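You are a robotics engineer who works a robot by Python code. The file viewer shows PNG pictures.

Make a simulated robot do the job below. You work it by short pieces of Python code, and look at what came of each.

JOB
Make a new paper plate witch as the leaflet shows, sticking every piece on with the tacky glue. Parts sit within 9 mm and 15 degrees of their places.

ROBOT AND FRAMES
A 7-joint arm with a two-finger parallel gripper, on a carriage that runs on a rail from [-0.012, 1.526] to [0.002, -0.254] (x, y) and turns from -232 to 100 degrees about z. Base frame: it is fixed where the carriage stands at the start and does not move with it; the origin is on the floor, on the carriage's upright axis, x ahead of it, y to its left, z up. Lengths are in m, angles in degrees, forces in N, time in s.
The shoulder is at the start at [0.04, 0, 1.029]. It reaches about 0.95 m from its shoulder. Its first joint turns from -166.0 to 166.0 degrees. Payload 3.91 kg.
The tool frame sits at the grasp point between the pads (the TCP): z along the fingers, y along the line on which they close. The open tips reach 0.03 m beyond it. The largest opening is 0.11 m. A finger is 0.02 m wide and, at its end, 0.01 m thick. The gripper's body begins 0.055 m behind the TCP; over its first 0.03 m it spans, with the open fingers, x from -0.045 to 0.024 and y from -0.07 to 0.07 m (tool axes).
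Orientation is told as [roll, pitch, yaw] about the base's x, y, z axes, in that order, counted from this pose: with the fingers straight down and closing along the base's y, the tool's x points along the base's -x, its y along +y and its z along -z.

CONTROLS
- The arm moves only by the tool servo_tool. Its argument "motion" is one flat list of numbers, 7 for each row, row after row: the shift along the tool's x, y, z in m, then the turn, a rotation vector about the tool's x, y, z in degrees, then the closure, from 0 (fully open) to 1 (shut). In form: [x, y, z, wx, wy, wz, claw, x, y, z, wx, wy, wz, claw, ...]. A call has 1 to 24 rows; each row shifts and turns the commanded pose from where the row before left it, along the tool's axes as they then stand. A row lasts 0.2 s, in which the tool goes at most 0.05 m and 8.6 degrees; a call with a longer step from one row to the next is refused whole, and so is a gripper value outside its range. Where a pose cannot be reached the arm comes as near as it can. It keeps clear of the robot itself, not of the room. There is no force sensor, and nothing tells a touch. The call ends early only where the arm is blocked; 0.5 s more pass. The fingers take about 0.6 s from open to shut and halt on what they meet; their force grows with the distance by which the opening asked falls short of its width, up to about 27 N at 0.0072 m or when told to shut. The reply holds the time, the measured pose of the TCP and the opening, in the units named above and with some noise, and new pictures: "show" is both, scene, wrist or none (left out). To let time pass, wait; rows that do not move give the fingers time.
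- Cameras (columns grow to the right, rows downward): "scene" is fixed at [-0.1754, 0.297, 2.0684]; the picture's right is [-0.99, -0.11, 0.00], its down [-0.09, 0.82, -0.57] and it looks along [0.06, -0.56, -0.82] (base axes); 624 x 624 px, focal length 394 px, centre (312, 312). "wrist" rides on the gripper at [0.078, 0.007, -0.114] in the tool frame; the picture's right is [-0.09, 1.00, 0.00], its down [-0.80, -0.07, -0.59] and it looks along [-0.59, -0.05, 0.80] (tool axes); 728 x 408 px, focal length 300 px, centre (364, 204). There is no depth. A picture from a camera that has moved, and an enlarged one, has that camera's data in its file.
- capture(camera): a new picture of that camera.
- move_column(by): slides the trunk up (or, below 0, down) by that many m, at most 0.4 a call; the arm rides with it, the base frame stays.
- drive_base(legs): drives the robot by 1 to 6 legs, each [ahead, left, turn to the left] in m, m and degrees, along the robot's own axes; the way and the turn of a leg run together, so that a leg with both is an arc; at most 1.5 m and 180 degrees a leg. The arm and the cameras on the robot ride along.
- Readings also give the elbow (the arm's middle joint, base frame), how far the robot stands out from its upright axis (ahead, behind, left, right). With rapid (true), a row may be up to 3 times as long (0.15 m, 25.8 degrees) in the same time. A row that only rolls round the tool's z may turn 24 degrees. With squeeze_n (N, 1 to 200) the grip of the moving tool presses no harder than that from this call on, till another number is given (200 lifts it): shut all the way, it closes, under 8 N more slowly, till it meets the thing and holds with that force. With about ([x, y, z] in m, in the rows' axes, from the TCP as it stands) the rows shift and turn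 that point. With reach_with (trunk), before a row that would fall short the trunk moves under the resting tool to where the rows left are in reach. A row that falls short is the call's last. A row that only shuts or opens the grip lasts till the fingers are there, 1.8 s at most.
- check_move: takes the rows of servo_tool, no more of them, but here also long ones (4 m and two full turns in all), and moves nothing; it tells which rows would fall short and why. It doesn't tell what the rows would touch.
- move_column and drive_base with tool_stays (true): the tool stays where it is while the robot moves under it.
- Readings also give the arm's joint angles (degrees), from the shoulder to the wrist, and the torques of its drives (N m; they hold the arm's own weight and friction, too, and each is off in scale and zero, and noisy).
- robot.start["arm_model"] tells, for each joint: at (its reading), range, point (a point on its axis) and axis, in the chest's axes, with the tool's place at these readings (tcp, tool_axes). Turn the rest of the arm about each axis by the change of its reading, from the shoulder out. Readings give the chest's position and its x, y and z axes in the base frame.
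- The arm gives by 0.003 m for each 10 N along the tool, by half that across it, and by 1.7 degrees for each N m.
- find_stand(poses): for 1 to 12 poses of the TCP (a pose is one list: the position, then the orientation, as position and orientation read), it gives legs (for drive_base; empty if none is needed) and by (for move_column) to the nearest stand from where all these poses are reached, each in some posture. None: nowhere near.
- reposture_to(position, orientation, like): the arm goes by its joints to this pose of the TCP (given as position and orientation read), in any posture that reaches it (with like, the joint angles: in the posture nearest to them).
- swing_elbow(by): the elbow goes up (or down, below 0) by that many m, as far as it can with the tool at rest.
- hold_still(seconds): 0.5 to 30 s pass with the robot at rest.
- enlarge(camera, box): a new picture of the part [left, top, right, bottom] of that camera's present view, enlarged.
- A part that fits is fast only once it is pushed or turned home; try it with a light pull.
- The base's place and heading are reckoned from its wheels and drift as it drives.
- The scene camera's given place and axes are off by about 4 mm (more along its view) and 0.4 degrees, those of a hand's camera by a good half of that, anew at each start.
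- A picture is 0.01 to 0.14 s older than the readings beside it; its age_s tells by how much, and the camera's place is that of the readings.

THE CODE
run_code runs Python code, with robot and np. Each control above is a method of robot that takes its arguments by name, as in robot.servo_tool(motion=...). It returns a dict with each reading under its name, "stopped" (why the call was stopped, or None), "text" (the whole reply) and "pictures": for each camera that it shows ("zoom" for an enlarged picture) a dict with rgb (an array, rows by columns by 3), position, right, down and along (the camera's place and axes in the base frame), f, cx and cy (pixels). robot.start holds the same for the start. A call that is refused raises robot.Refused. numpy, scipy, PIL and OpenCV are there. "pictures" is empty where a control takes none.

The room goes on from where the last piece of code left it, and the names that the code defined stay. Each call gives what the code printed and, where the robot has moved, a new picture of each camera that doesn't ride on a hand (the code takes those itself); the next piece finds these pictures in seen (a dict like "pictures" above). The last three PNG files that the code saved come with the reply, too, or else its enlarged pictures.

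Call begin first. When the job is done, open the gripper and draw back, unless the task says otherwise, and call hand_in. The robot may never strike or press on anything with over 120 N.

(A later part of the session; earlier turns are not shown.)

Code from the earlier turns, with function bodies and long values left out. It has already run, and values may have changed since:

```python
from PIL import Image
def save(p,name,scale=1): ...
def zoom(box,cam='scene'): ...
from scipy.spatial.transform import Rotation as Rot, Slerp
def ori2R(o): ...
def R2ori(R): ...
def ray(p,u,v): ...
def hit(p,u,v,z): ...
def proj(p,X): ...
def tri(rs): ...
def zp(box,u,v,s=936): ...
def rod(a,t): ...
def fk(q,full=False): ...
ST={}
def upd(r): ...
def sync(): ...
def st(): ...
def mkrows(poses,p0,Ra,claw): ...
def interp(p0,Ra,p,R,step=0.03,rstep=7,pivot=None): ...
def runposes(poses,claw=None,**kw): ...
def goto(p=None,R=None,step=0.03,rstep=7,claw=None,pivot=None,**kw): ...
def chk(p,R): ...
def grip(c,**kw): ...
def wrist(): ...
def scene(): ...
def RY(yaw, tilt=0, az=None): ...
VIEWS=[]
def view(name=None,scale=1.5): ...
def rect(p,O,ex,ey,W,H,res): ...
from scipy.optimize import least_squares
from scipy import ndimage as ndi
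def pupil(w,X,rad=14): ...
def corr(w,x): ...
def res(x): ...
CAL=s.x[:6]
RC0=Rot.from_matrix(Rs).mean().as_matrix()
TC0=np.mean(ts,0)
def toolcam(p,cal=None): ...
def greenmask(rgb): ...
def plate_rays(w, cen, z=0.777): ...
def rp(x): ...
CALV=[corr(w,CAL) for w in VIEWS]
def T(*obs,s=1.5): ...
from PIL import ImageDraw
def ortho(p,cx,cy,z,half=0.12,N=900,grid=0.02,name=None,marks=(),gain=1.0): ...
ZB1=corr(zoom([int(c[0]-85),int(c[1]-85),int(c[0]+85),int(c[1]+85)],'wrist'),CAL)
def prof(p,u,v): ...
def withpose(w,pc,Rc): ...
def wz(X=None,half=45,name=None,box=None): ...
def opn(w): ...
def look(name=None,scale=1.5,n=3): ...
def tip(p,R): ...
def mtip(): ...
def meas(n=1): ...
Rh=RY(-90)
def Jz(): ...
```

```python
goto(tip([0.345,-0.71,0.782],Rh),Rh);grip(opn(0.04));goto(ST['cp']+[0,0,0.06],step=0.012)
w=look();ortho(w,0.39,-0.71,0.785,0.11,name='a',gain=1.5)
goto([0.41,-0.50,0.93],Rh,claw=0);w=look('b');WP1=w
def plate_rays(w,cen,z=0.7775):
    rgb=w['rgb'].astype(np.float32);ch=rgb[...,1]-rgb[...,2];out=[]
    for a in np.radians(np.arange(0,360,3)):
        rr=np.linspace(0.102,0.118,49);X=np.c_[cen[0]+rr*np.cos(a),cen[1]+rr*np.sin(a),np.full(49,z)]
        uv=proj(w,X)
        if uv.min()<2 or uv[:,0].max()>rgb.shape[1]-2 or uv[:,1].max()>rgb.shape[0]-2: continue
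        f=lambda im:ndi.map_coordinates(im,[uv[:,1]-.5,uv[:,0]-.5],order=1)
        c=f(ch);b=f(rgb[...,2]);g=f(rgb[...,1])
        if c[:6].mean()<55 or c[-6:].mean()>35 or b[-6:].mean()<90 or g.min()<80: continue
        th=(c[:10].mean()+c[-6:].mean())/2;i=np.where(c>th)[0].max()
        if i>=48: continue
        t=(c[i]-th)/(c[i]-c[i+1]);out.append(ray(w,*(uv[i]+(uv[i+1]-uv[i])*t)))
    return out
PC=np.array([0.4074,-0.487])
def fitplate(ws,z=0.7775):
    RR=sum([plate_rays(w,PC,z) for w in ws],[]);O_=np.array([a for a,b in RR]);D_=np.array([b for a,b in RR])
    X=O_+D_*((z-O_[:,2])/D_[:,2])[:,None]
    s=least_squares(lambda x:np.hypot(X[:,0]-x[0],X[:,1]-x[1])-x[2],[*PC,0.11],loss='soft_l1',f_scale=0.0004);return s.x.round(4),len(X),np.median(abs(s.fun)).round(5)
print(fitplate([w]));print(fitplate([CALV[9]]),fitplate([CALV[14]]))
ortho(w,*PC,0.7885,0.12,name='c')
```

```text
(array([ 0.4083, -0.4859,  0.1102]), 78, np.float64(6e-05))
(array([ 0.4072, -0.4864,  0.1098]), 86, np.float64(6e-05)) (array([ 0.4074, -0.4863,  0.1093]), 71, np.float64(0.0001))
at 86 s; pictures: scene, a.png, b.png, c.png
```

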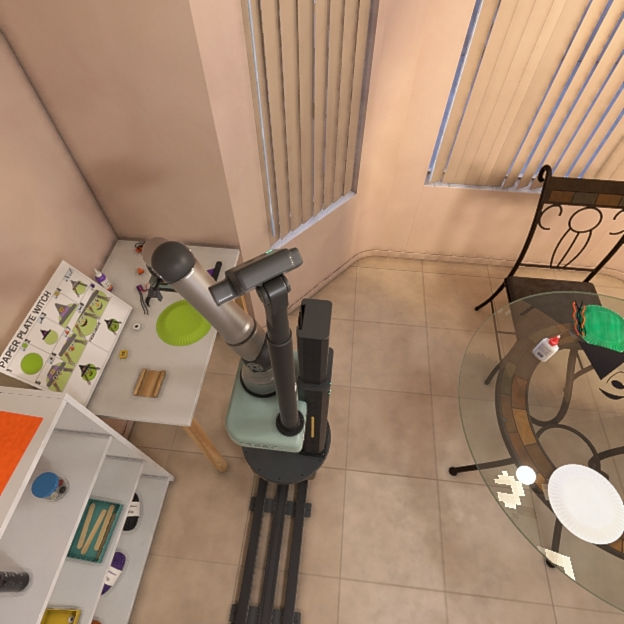

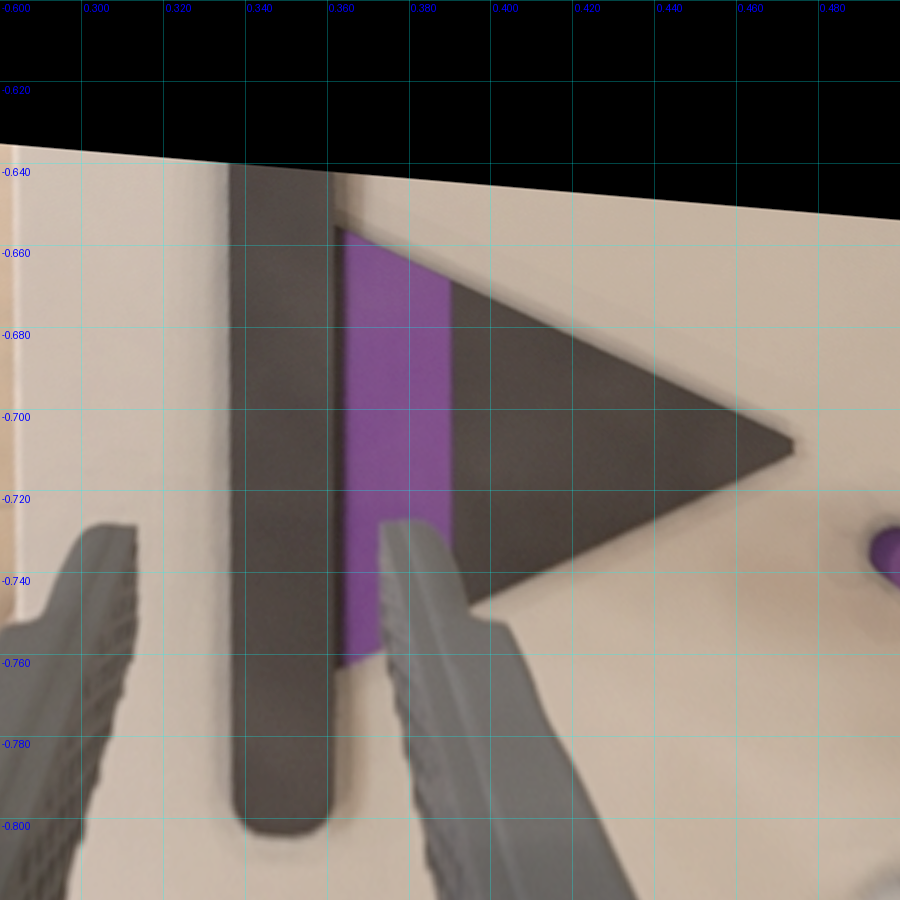

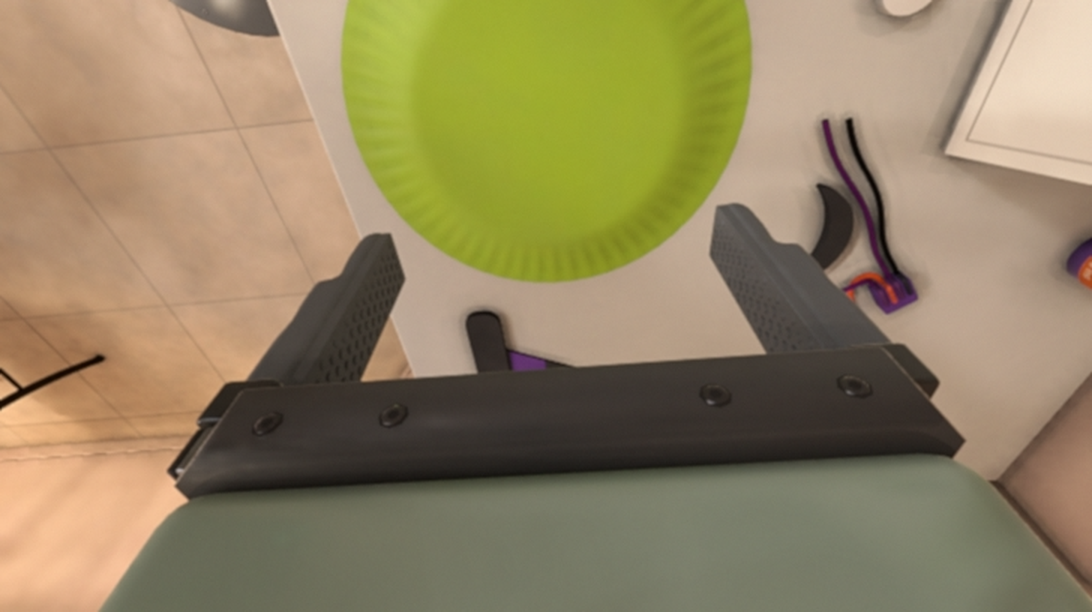

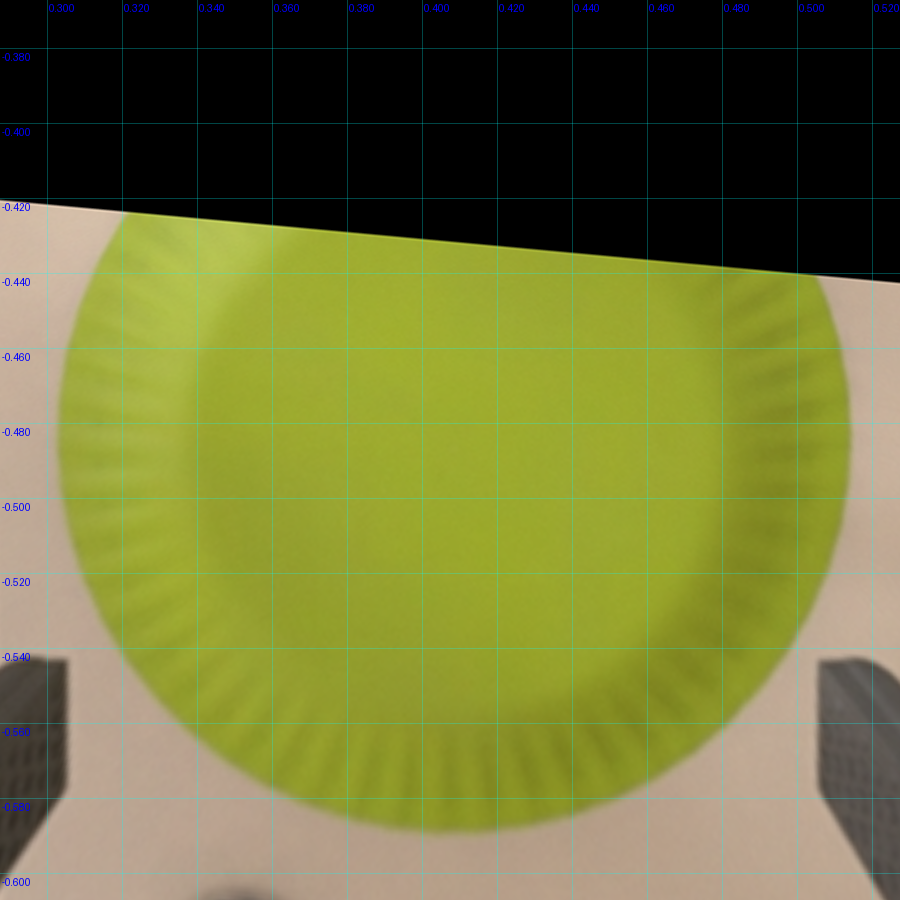

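```python
PC=np.array([0.4077,-0.4862])
np.set_printoptions(suppress=True,precision=4)
Rb=RY(190,70,10)
print(Rb)
print(chk([0.50,-0.62,1.0],RY(-150,30,10)))
goto([0.50,-0.62,1.0],RY(-150,30,10));st()
print(chk([0.62,-0.635,0.95],Rb))
```

```text
[[ 0.3368  0.1736  0.9254]
 [ 0.0594 -0.9848  0.1632]
 [ 0.9397  0.     -0.342 ]]
every row is in reach
t 88.9 p [ 0.4991 -0.6217  1.0012] ori [  11.    28.1 -147. ] open 0.11 q [ 22.3  30.3 -33.   98.   55.2  53.6  66.7] err [-0.9 -1.7  1.2] 0.33
every row is in reach
at 89 s; pictures: scene
```

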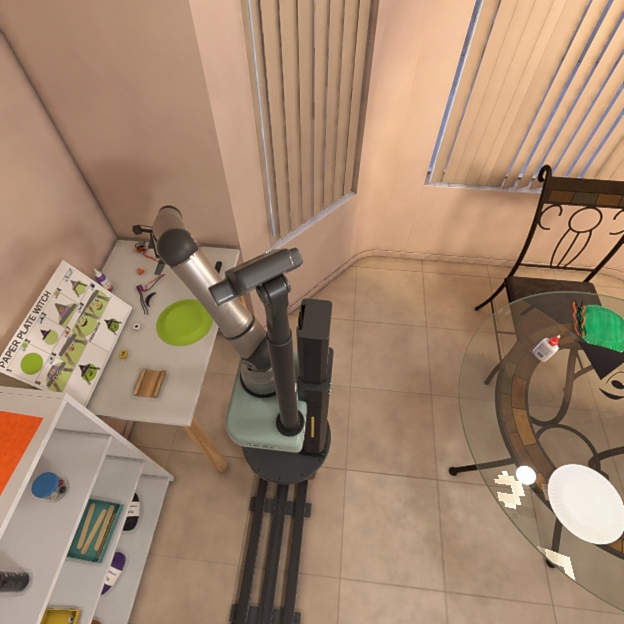

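```python
goto([0.62,-0.635,0.95],Rb);st()
GB=np.array([0.767,-0.6085,0.828])
goto(tip(GB-0.075*Rb[:,2],Rb),Rb,step=0.02,claw=opn(0.07));st();w=look('a')
z=wz([0.767,-0.6085,0.85],100,'b')
save(zoom([70,230,190,350]),'c.png',1.3)
```

```text
t 90.8 p [ 0.6191 -0.6354  0.9494] ori [  -0.5   69.9 -170.4] open 0.11 q [ 37.6  46.7 -12.7  93.1 107.1  59.9  45.3] err [-0.9 -0.4 -0.6] 0.21
t 92.5 p [ 0.6702 -0.6253  0.8631] ori [  -0.7   70.  -170.7] open 0.0858 q [ 35.2  59.1 -10.8  84.  113.7  57.5  40.9] err [ 0.4  0.3 -0.8] 0.24
at 93 s; pictures: scene, a.png, b.png, c.png
```

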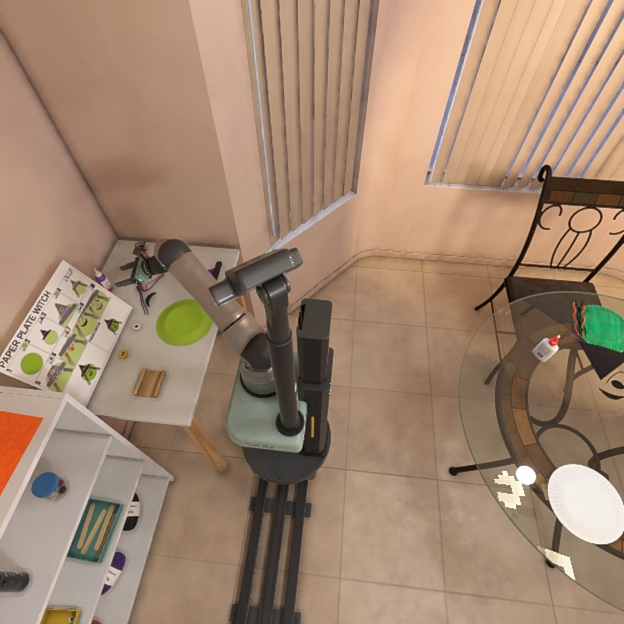

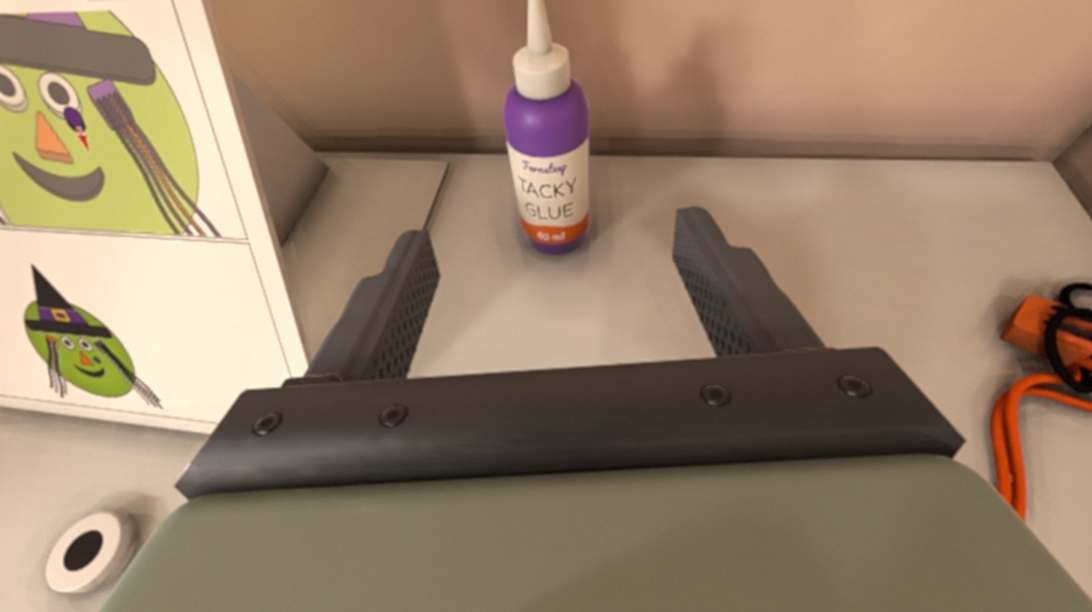

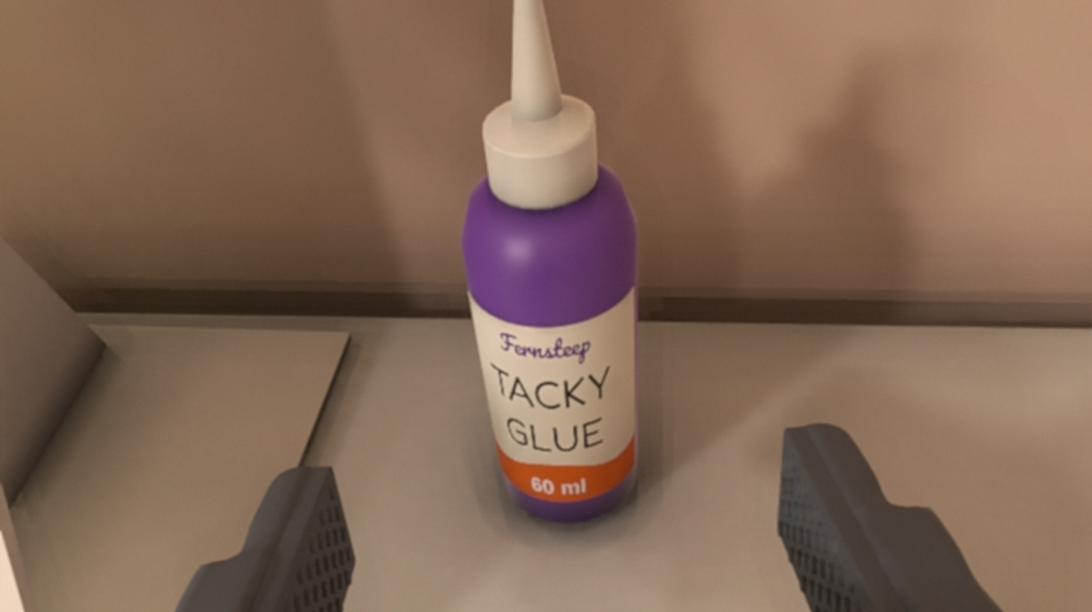

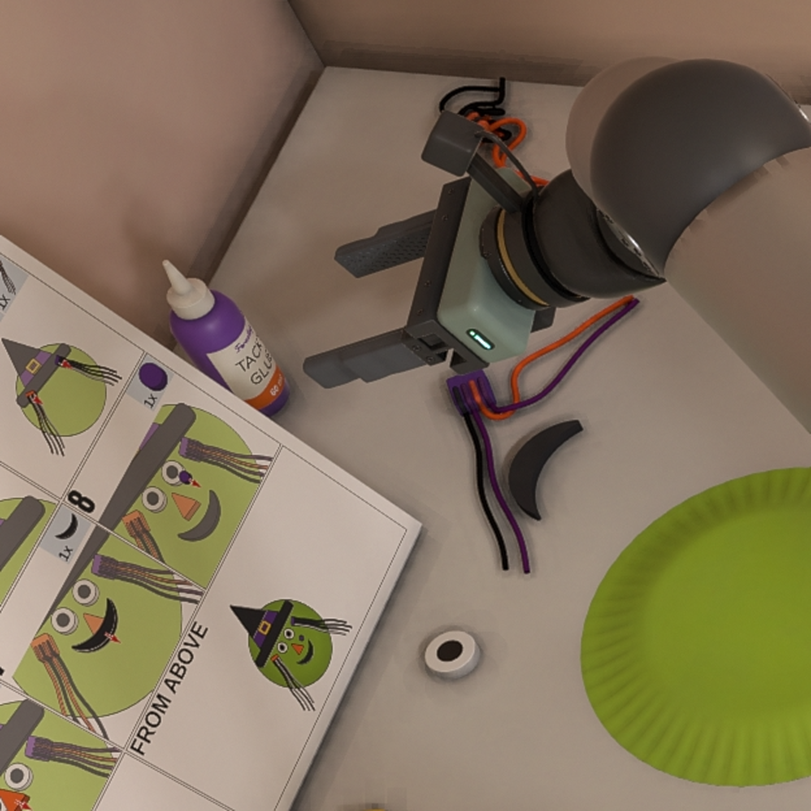

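```python
BPROF=[(0.0,0.018),(0.04,0.018),(0.076,0.018),(0.0925,0.011),(0.102,0.011),(0.13,0.0017)]
def drawbottle(p,base,n,name,scale=1.5):
    I=Image.fromarray(p['rgb']).resize((int(p['rgb'].shape[1]*scale),int(p['rgb'].shape[0]*scale)),Image.LANCZOS);d=ImageDraw.Draw(I)
    n=np.array(n,float);a=np.cross(n,[0.3,0.5,0.1]);a/=np.linalg.norm(a);b=np.cross(n,a);t=np.linspace(0,2*np.pi,50)[:,None]
    for h,r in BPROF:
        d.line([tuple(q) for q in proj(p,np.array(base)+h*n+r*(a*np.cos(t)+b*np.sin(t)))*scale],fill=(0,255,255))
    I.save(name+'.png')
drawbottle(z,[0.767,-0.6085,0.776],[0,0,1],'a');ZB2=z
upd(robot.hold_still(seconds=0.5));st()
```

```text
t 93.7 p [ 0.6705 -0.6244  0.8638] ori [  -0.4   70.1 -170.6] open 0.0698 q [ 35.2  59.  -10.8  83.9 113.6  57.5  41. ] err [ 0.7  1.2 -0.1] 0.28
at 94 s; pictures: scene, a.png
```

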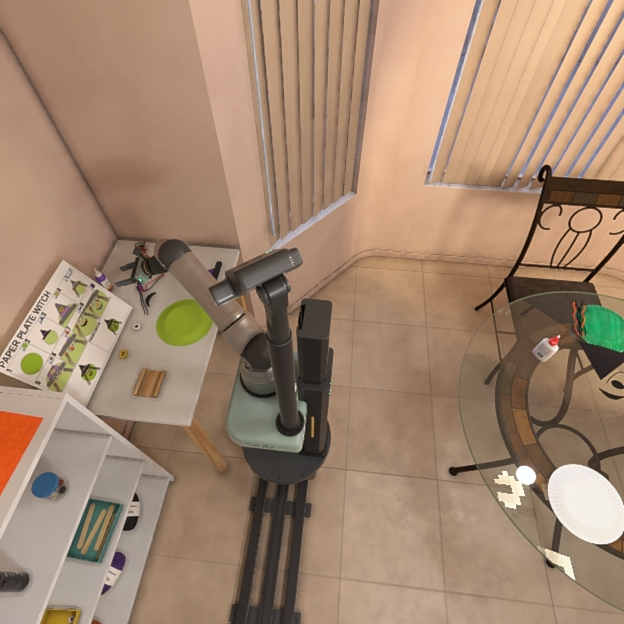

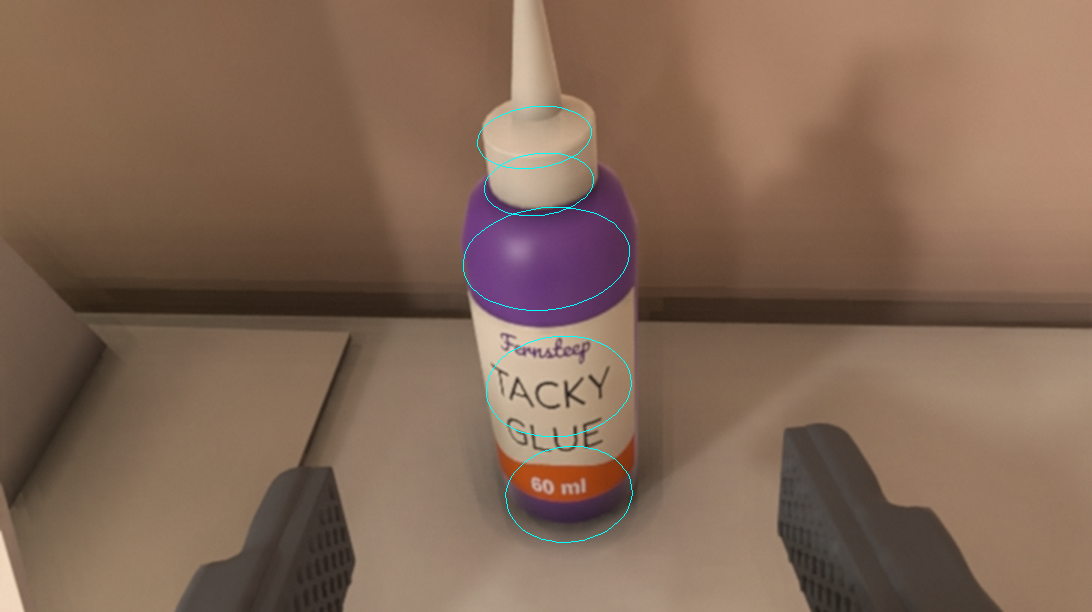

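```python
print(tri([ray(ZB2,539.5/1.5,125/1.5),ray(ZB1,556/1.5,440/1.5),ray(corr(VIEWS[3],CAL),978/1.5,233/1.5)]))
BOT=np.array([0.7698,-0.609]);GB=np.r_[BOT,0.828]
PBG=tip(GB+0.007*Rb[:,2],Rb)
goto(PBG-0.025*Rb[:,2],Rb,step=0.015);goto(PBG,Rb,step=0.007);st();w=look('a')
grip(opn(0.045),squeeze_n=200);grip(1.0,squeeze_n=6);upd(robot.hold_still(seconds=0.6));st();w=look('b')
```

```text
(array([ 0.7746, -0.6076,  0.875 ]), [0.0011288569109832965, 0.0010225189742785257, 0.0021355474771342824])
t 96.0 p [ 0.7482 -0.6092  0.8343] ori [  -0.5   70.1 -170.6] open 0.0698 q [ 32.1  68.4  -8.5  67.6 113.1  50.3  47.4] err [-0.3  3.6 -1.6] 0.24
t 98.2 p [ 0.7476 -0.6111  0.8347] ori [  -0.5   70.1 -170.7] open 0.0371 q [ 32.1  68.4  -8.5  67.6 113.1  50.3  47.4] err [-0.9  1.7 -1.2] 0.3
at 98 s; pictures: scene, a.png, b.png
```

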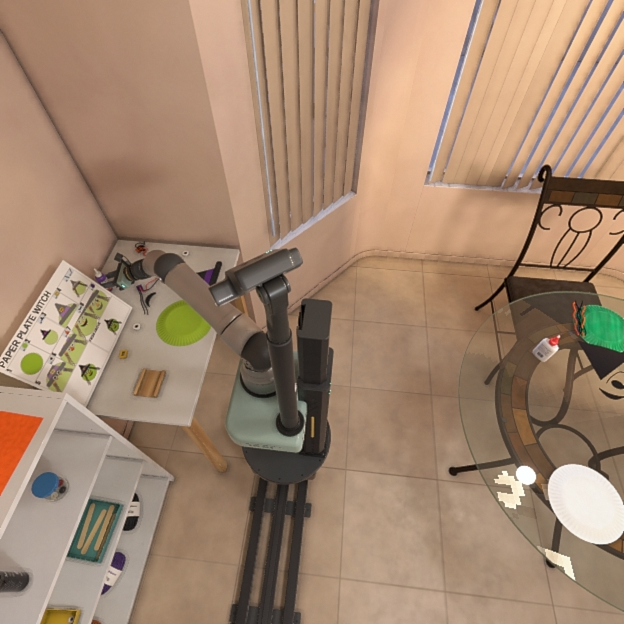

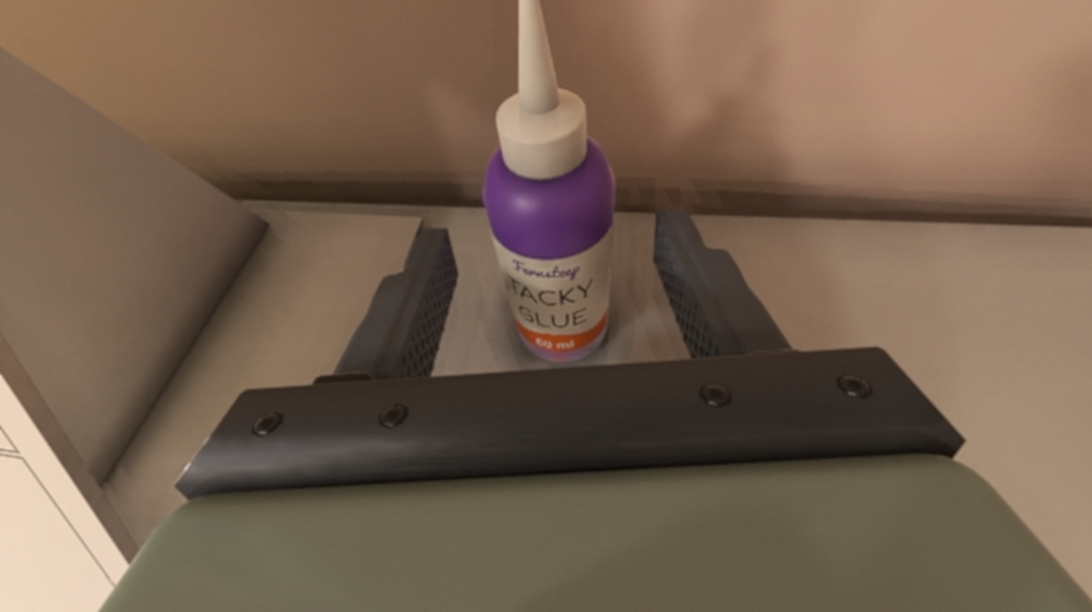

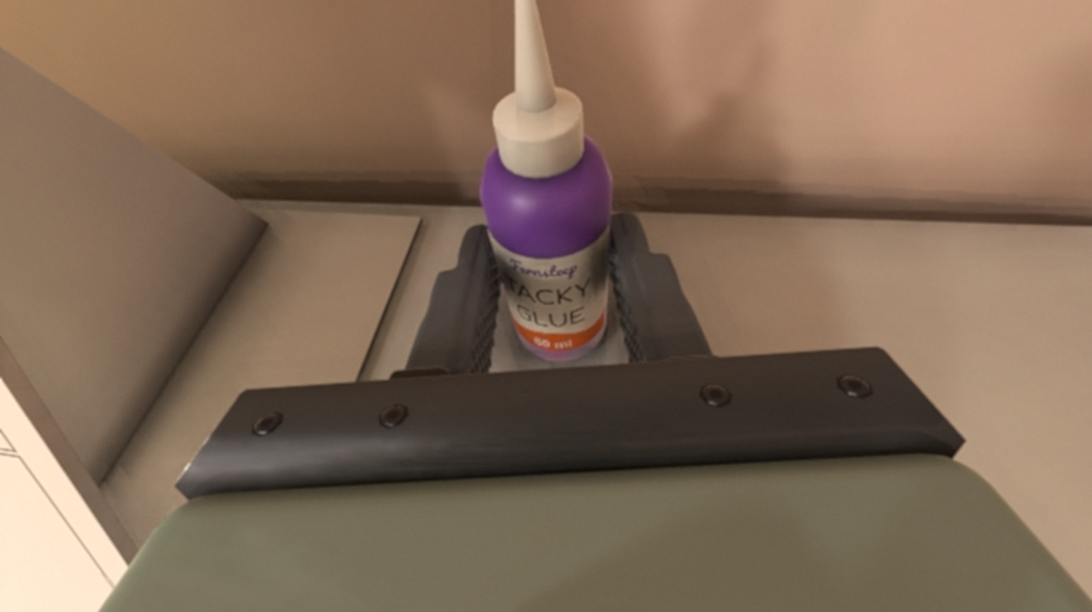

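```python
z=wz(box=[290,0,440,250])
BPROF=[(0.003,0.019),(0.04,0.019),(0.075,0.019),(0.09,0.0115),(0.101,0.0115),(0.13,0.0017)]
drawbottle(z,[0.7735,-0.607,0.776],[0,0,1],'a')
print(mtip())
print(tri([ray(ZB2,539.5/1.5,125/1.5),ray(w,538/1.5,113/1.5),ray(ZB1,556/1.5,440/1.5),ray(corr(VIEWS[3],CAL),978/1.5,233/1.5)]))
save(zoom([85,250,135,300]),'b.png',1.3)
```

```text
[ 0.7749 -0.6067  0.8237]
(array([ 0.7749, -0.6073,  0.875 ]), [0.0012175678256421893, 0.0010640269003168014, 0.0012093648446789215, 0.002077101057340005])
at 98 s; pictures: a.png, b.png
```

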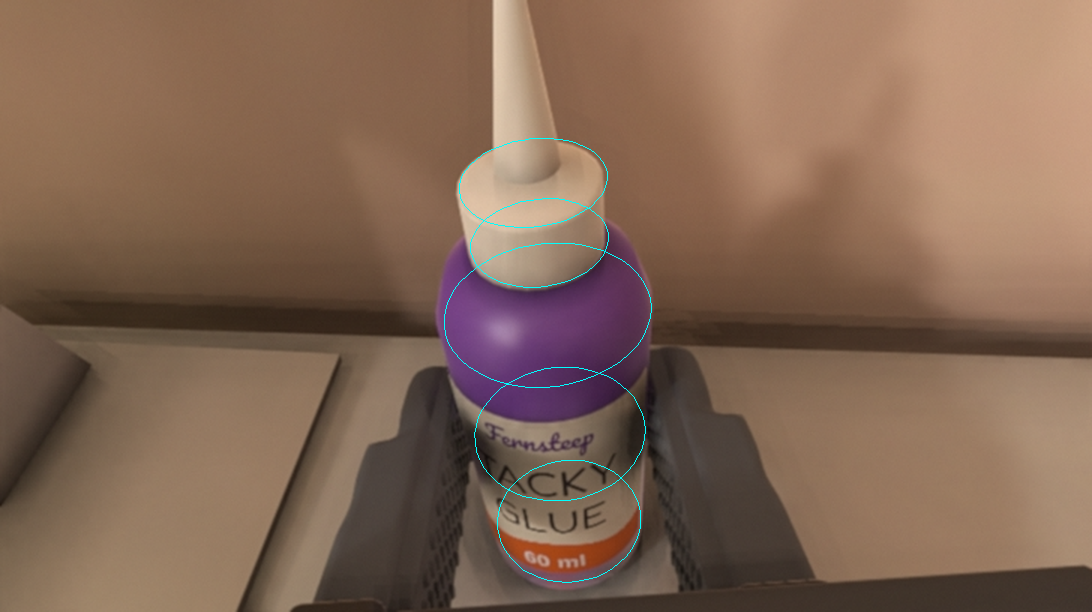

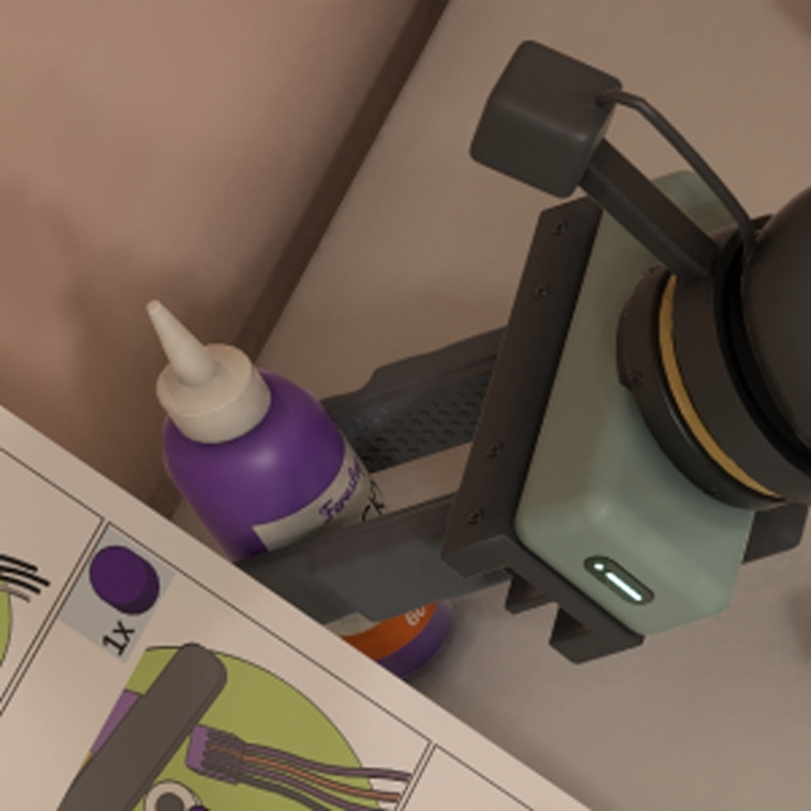

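```python
grip(opn(0.046));PBG=ST['cp']+0.005*np.array([np.cos(np.radians(10)),np.sin(np.radians(10)),0])
goto(PBG,Rb,step=0.005);grip(1.0,squeeze_n=6);upd(robot.hold_still(seconds=0.5));w=look();st();print(mtip())
BOT=np.array([0.773,-0.607])
BB_t=ST['mR'].T@(np.r_[BOT,0.776]-ST['mp']);BN_t=ST['mR'].T@np.array([0,0,1.]);print(BB_t,BN_t)
WGRASP=w;PBG_meas=ST['mp'].copy()
goto(PBG+[0,0,0.02],step=0.007);goto(PBG+[-0.07,-0.02,0.08],step=0.015);st();w=look()
drawbottle(w,ST['mp']+ST['mR']@BB_t,ST['mR']@BN_t,'a')
```

```text
t 101.0 p [ 0.7534 -0.6101  0.8345] ori [  -0.4   70.1 -170.6] open 0.0371 q [ 31.9  68.9  -8.4  66.4 112.8  49.8  48.2] err [-0.   1.8 -1.4] 0.28
[ 0.7806 -0.6065  0.8239]
[-0.0476 -0.0006  0.0392] [ 0.9401 -0.0028 -0.341 ]
t 103.8 p [ 0.6825 -0.6312  0.9156] ori [  -0.5   70.  -170.7] open 0.0371 q [ 34.9  55.  -11.2  81.8 109.3  55.5  48. ] err [-0.9  0.7 -0.3] 0.29
at 104 s; pictures: scene, a.png
```

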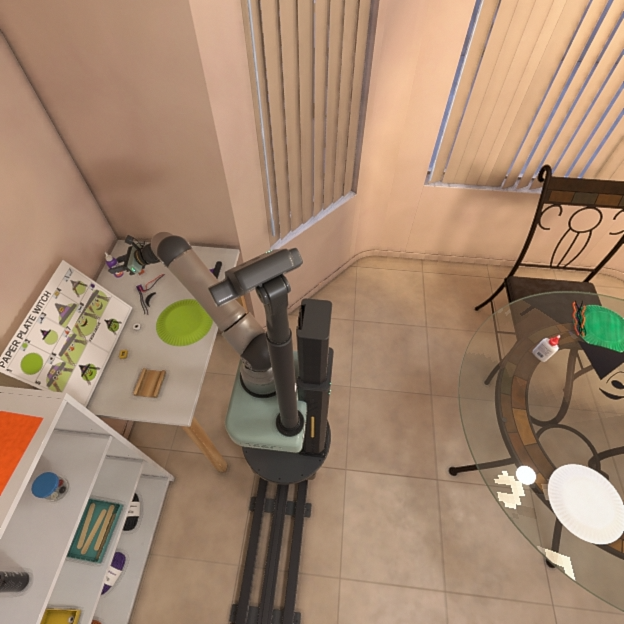

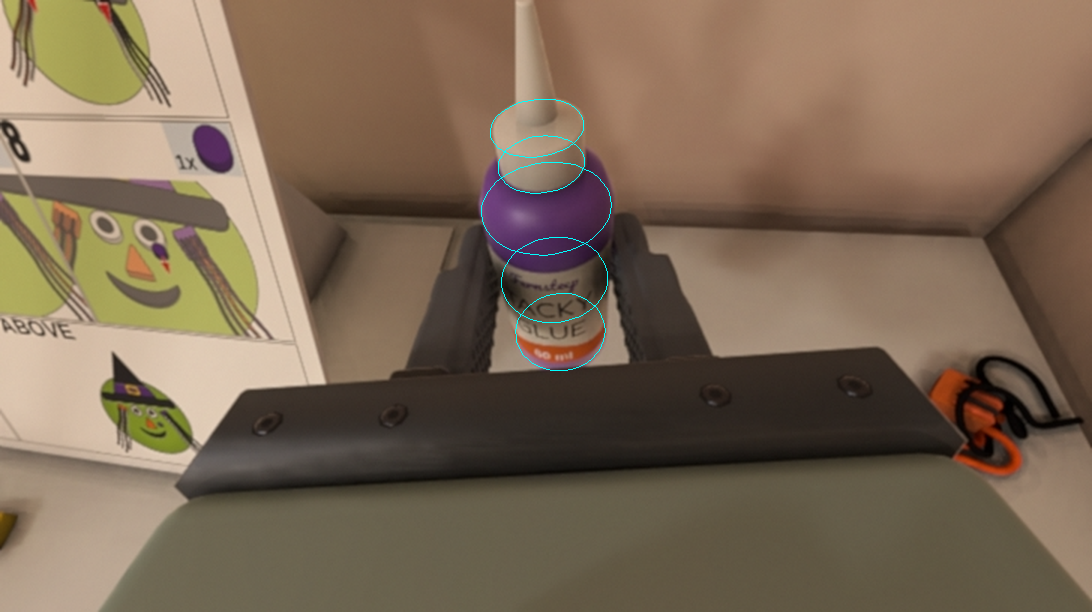

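```python
goto([0.60,-0.63,0.97],Rb,step=0.025)
goto([0.50,-0.58,1.0],RY(-150,30,10),rstep=6);st()
Rl=RY(-90,20);print(Rl@BN_t)
CRX=0.4513
PL=np.array([CRX,-0.260,0.799])-Rl@BB_t;print(PL)
print(chk(PL+[0,-0.05,0.12],Rl))
goto(PL+[0,-0.08,0.13],Rl,rstep=6);st();w=look('a')
```

```text
t 107.6 p [ 0.4995 -0.5801  0.9984] ori [  10.9   28.  -147.3] open 0.0371 q [ 18.8  26.  -31.5 104.2  54.2  48.7  68.7] err [-0.5 -0.1 -1.6] 0.24
[-0.0028  1.     -0.0011]
[ 0.4519 -0.2019  0.8196]
every row is in reach
t 110.7 p [ 0.4507 -0.2822  0.949 ] ori [ -0.2 -19.9 -89.9] open 0.0371 q [-39.9  20.2 -38.5 121.7 -10.8  44.  100.8] err [-1.2 -0.3 -0.6] 0.22
at 111 s; pictures: scene, a.png
```

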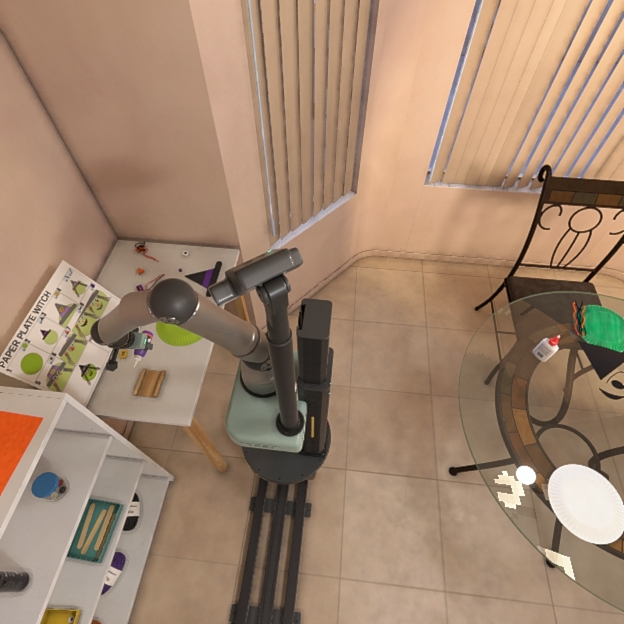

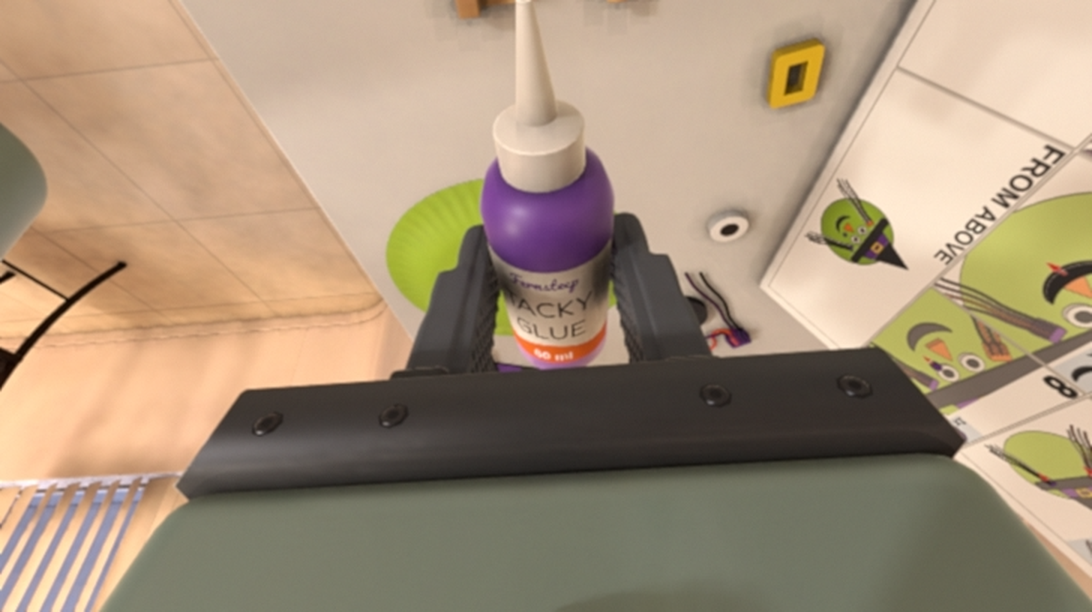

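```python
goto(PL+[0,0,0.06],Rl,step=0.02);goto(PL+[0,0,0.02],Rl,step=0.01);st();w=look('a');print(mtip(),ST['r']['elbow'])
ortho(w,0.4513,-0.22,0.790,0.07,name='b',grid=0.01)
save(zoom([100,335,190,425]),'c.png',1.3)
```

```text
t 113.7 p [ 0.4504 -0.2011  0.8385] ori [ -0.2 -20.  -90. ] open 0.0371 q [-43.3  35.4 -31.  121.3  -3.1  33.3 109. ] err [-1.5  0.8 -1.1] 0.2
[ 0.4506 -0.211   0.8103] [0.2328, -0.1044, 1.3206]
at 114 s; pictures: scene, a.png, b.png, c.png
```

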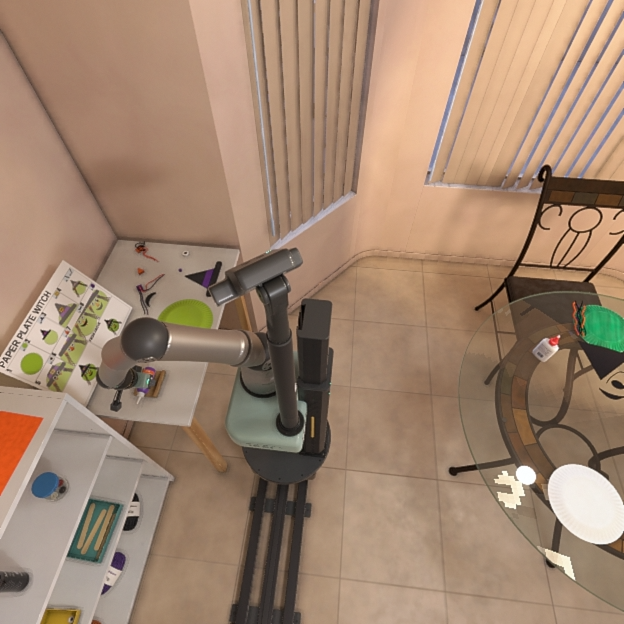

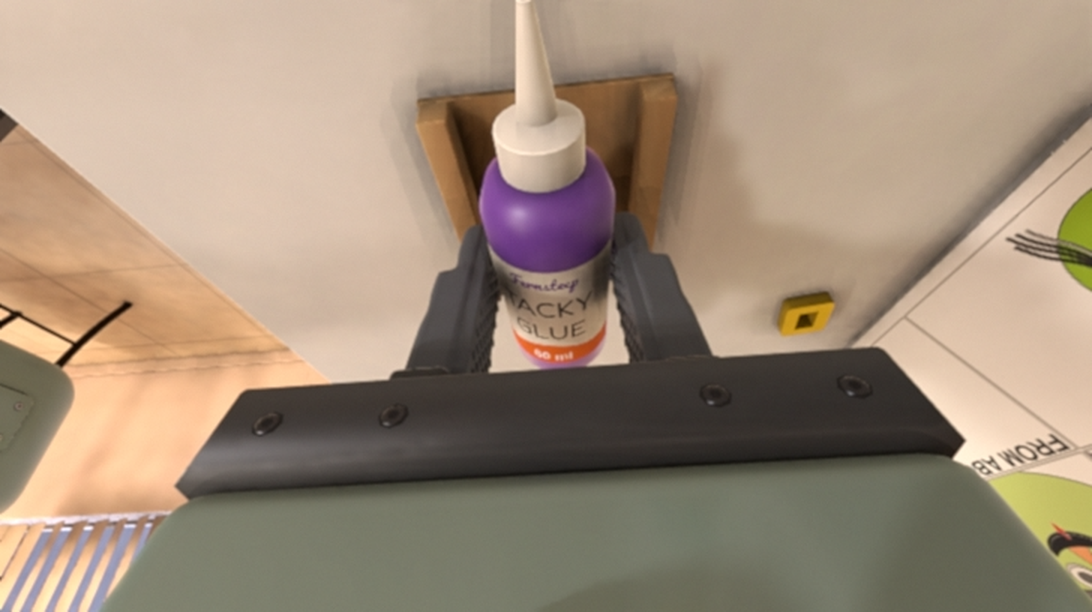

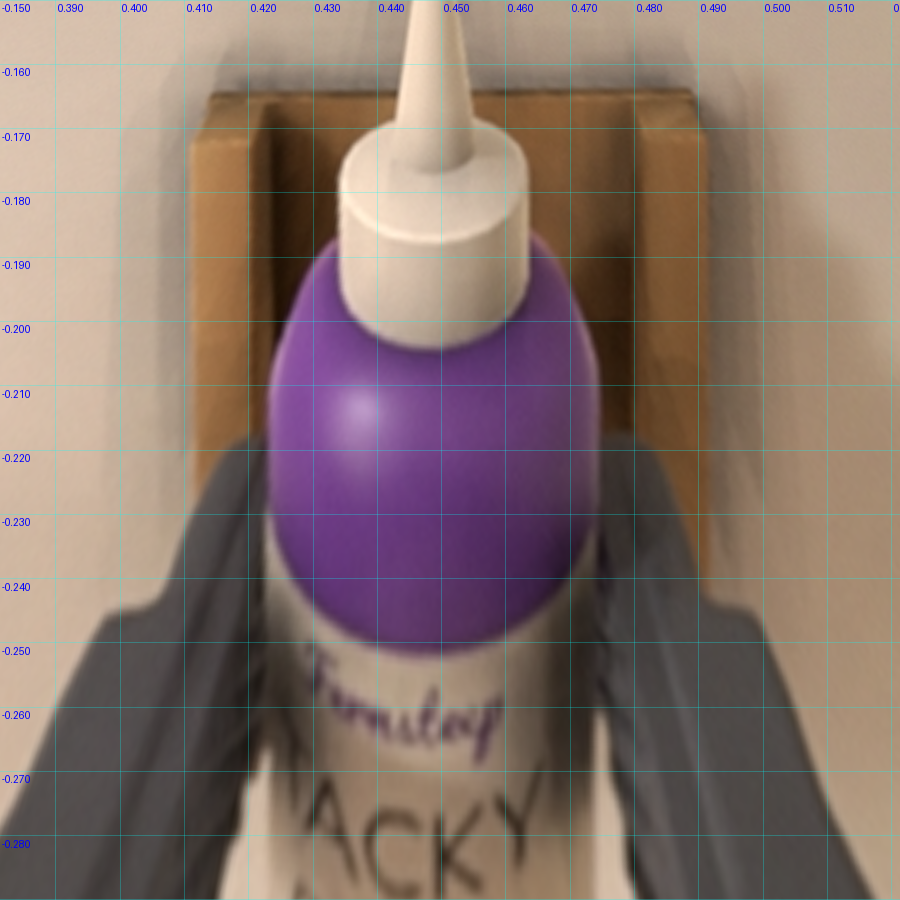

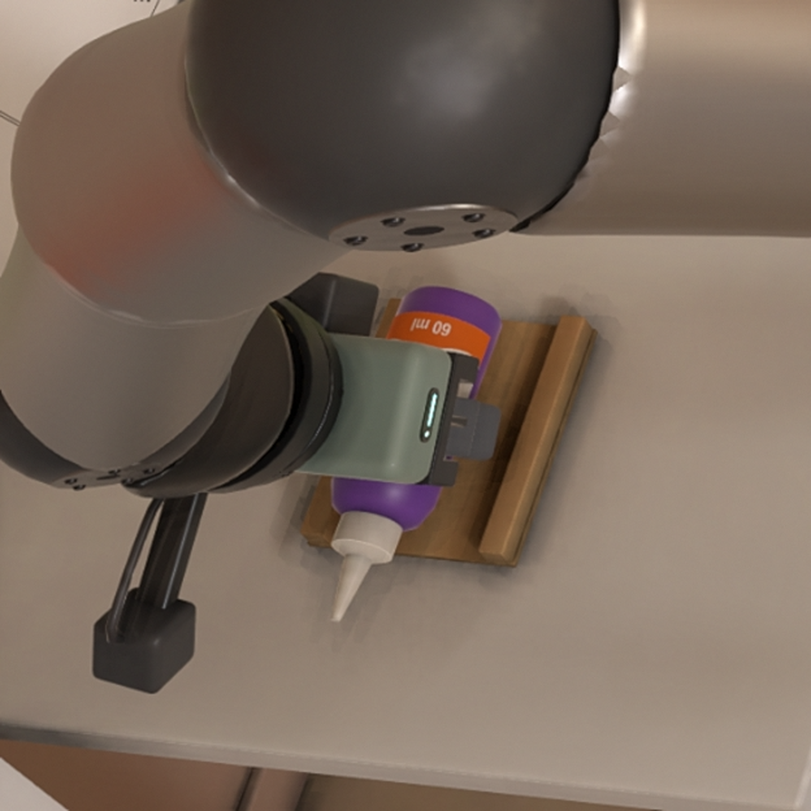

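```python
PL=PL+[0.0006,0,0]
for dz in (0.008,0.004,0.002,0.0,-0.0015,-0.003):
    goto(PL+[0,0,dz],Rl,step=0.005);meas();print(dz,mtip().round(4),((ST['mp']-ST['cp'])*1000).round(1),ST['tau'])
    if dz==0.008: t0=ST['tau'].copy()
    if ST['tau'][1]-t0[1]>1.5: break
w=look('a')
```

```text
0.008 [ 0.4517 -0.2109  0.8001] [-0.8  1.2  0.7] [ -0.02 -16.46  -2.89  -4.29  -0.2    0.1    0.09]
0.004 [ 0.4524 -0.2115  0.7954] [ 0.   0.6 -0.1] [ -0.16 -17.45  -3.15  -4.66  -0.19   0.12   0.1 ]
0.002 [ 0.4518 -0.2119  0.7936] [-0.7  0.2  0.2] [ -0.5  -16.77  -3.06  -4.23  -0.18   0.09   0.13]
0.0 [ 0.4523 -0.2117  0.7907] [-0.2  0.4 -0.7] [ -0.14 -17.01  -3.07  -4.42  -0.18   0.11   0.09]
-0.0015 [ 0.4506 -0.2124  0.7895] [-1.9 -0.3 -0.4] [ -0.59 -16.57  -3.29  -4.05  -0.24   0.11   0.14]
-0.003 [ 0.4505 -0.2124  0.7895] [-2.  -0.3  1.1] [  0.28 -15.16  -2.36  -4.02   0.06  -0.08   0.07]
at 117 s; pictures: scene, a.png
```

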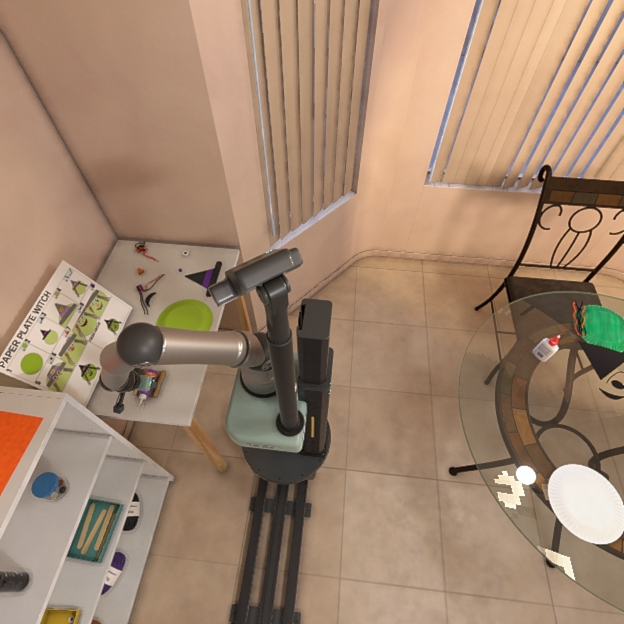

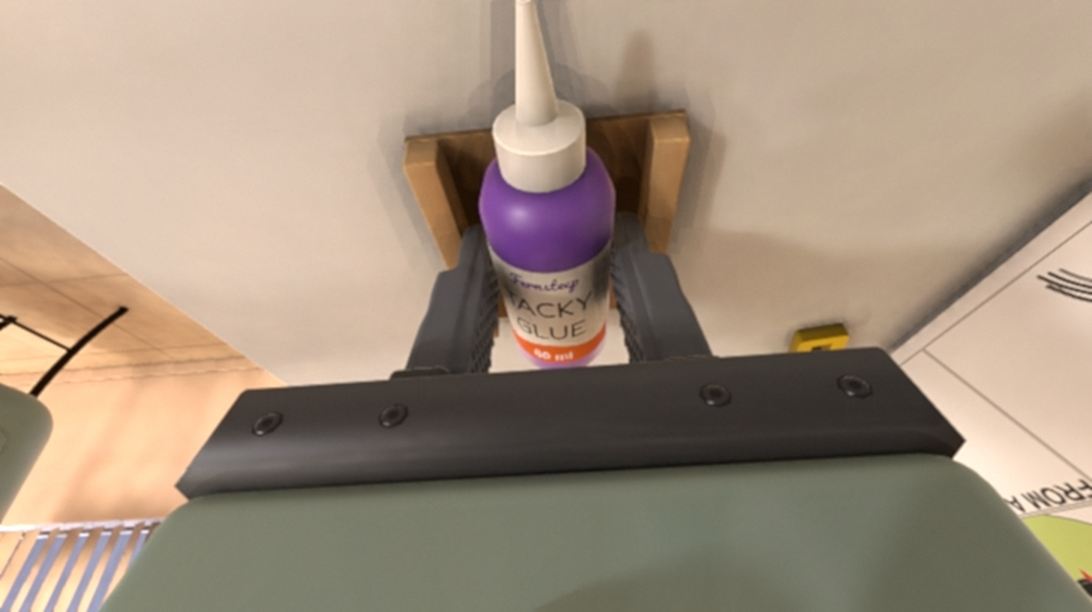

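```python
PLAY=PL+[0,0,-0.0015]
goto(PLAY,Rl);grip(opn(0.0412));upd(robot.hold_still(seconds=0.5));st()
goto(PLAY+[0,0,0.006],Rl,step=0.004);grip(opn(0.065));goto(PLAY+[0,-0.02,0.07],Rl,step=0.015)
Rg=RY(-90,-42)
goto([CRX,-0.25,0.90],RY(-90,-10));st();w=look('a')
print(chk([CRX,-0.29,0.87],Rg))
goto([CRX,-0.29,0.87],Rg);st();w=look('b')
drawbottle(w,[CRX,-0.26,0.797],[0,1,0],'b')
save(zoom([100,335,190,425]),'c.png',1.3)
```

```text
t 118.5 p [ 0.4513 -0.2013  0.8188] ori [ -0.2 -20.  -89.9] open 0.0397 q [-42.3  38.3 -29.9 121.1  -2.1  30.7 108.8] err [-1.2  0.6  0.7] 0.19
t 127.4 p [ 0.453  -0.2498  0.8998] ori [  0.   10.3 -89.8] open 0.0422 q [ -9.7  21.4 -15.4 123.4  25.2  39.7  64.9] err [ 1.7  0.2 -0.2] 0.36
every row is in reach
t 129.5 p [ 0.4505 -0.2896  0.8713] ori [ -0.2  42.2 -89.8] open 0.0422 q [ 18.1  34.   -5.1 118.6  49.7  59.4  28.5] err [-0.8  0.4  1.3] 0.42
at 131 s; pictures: scene, a.png, b.png, c.png
```

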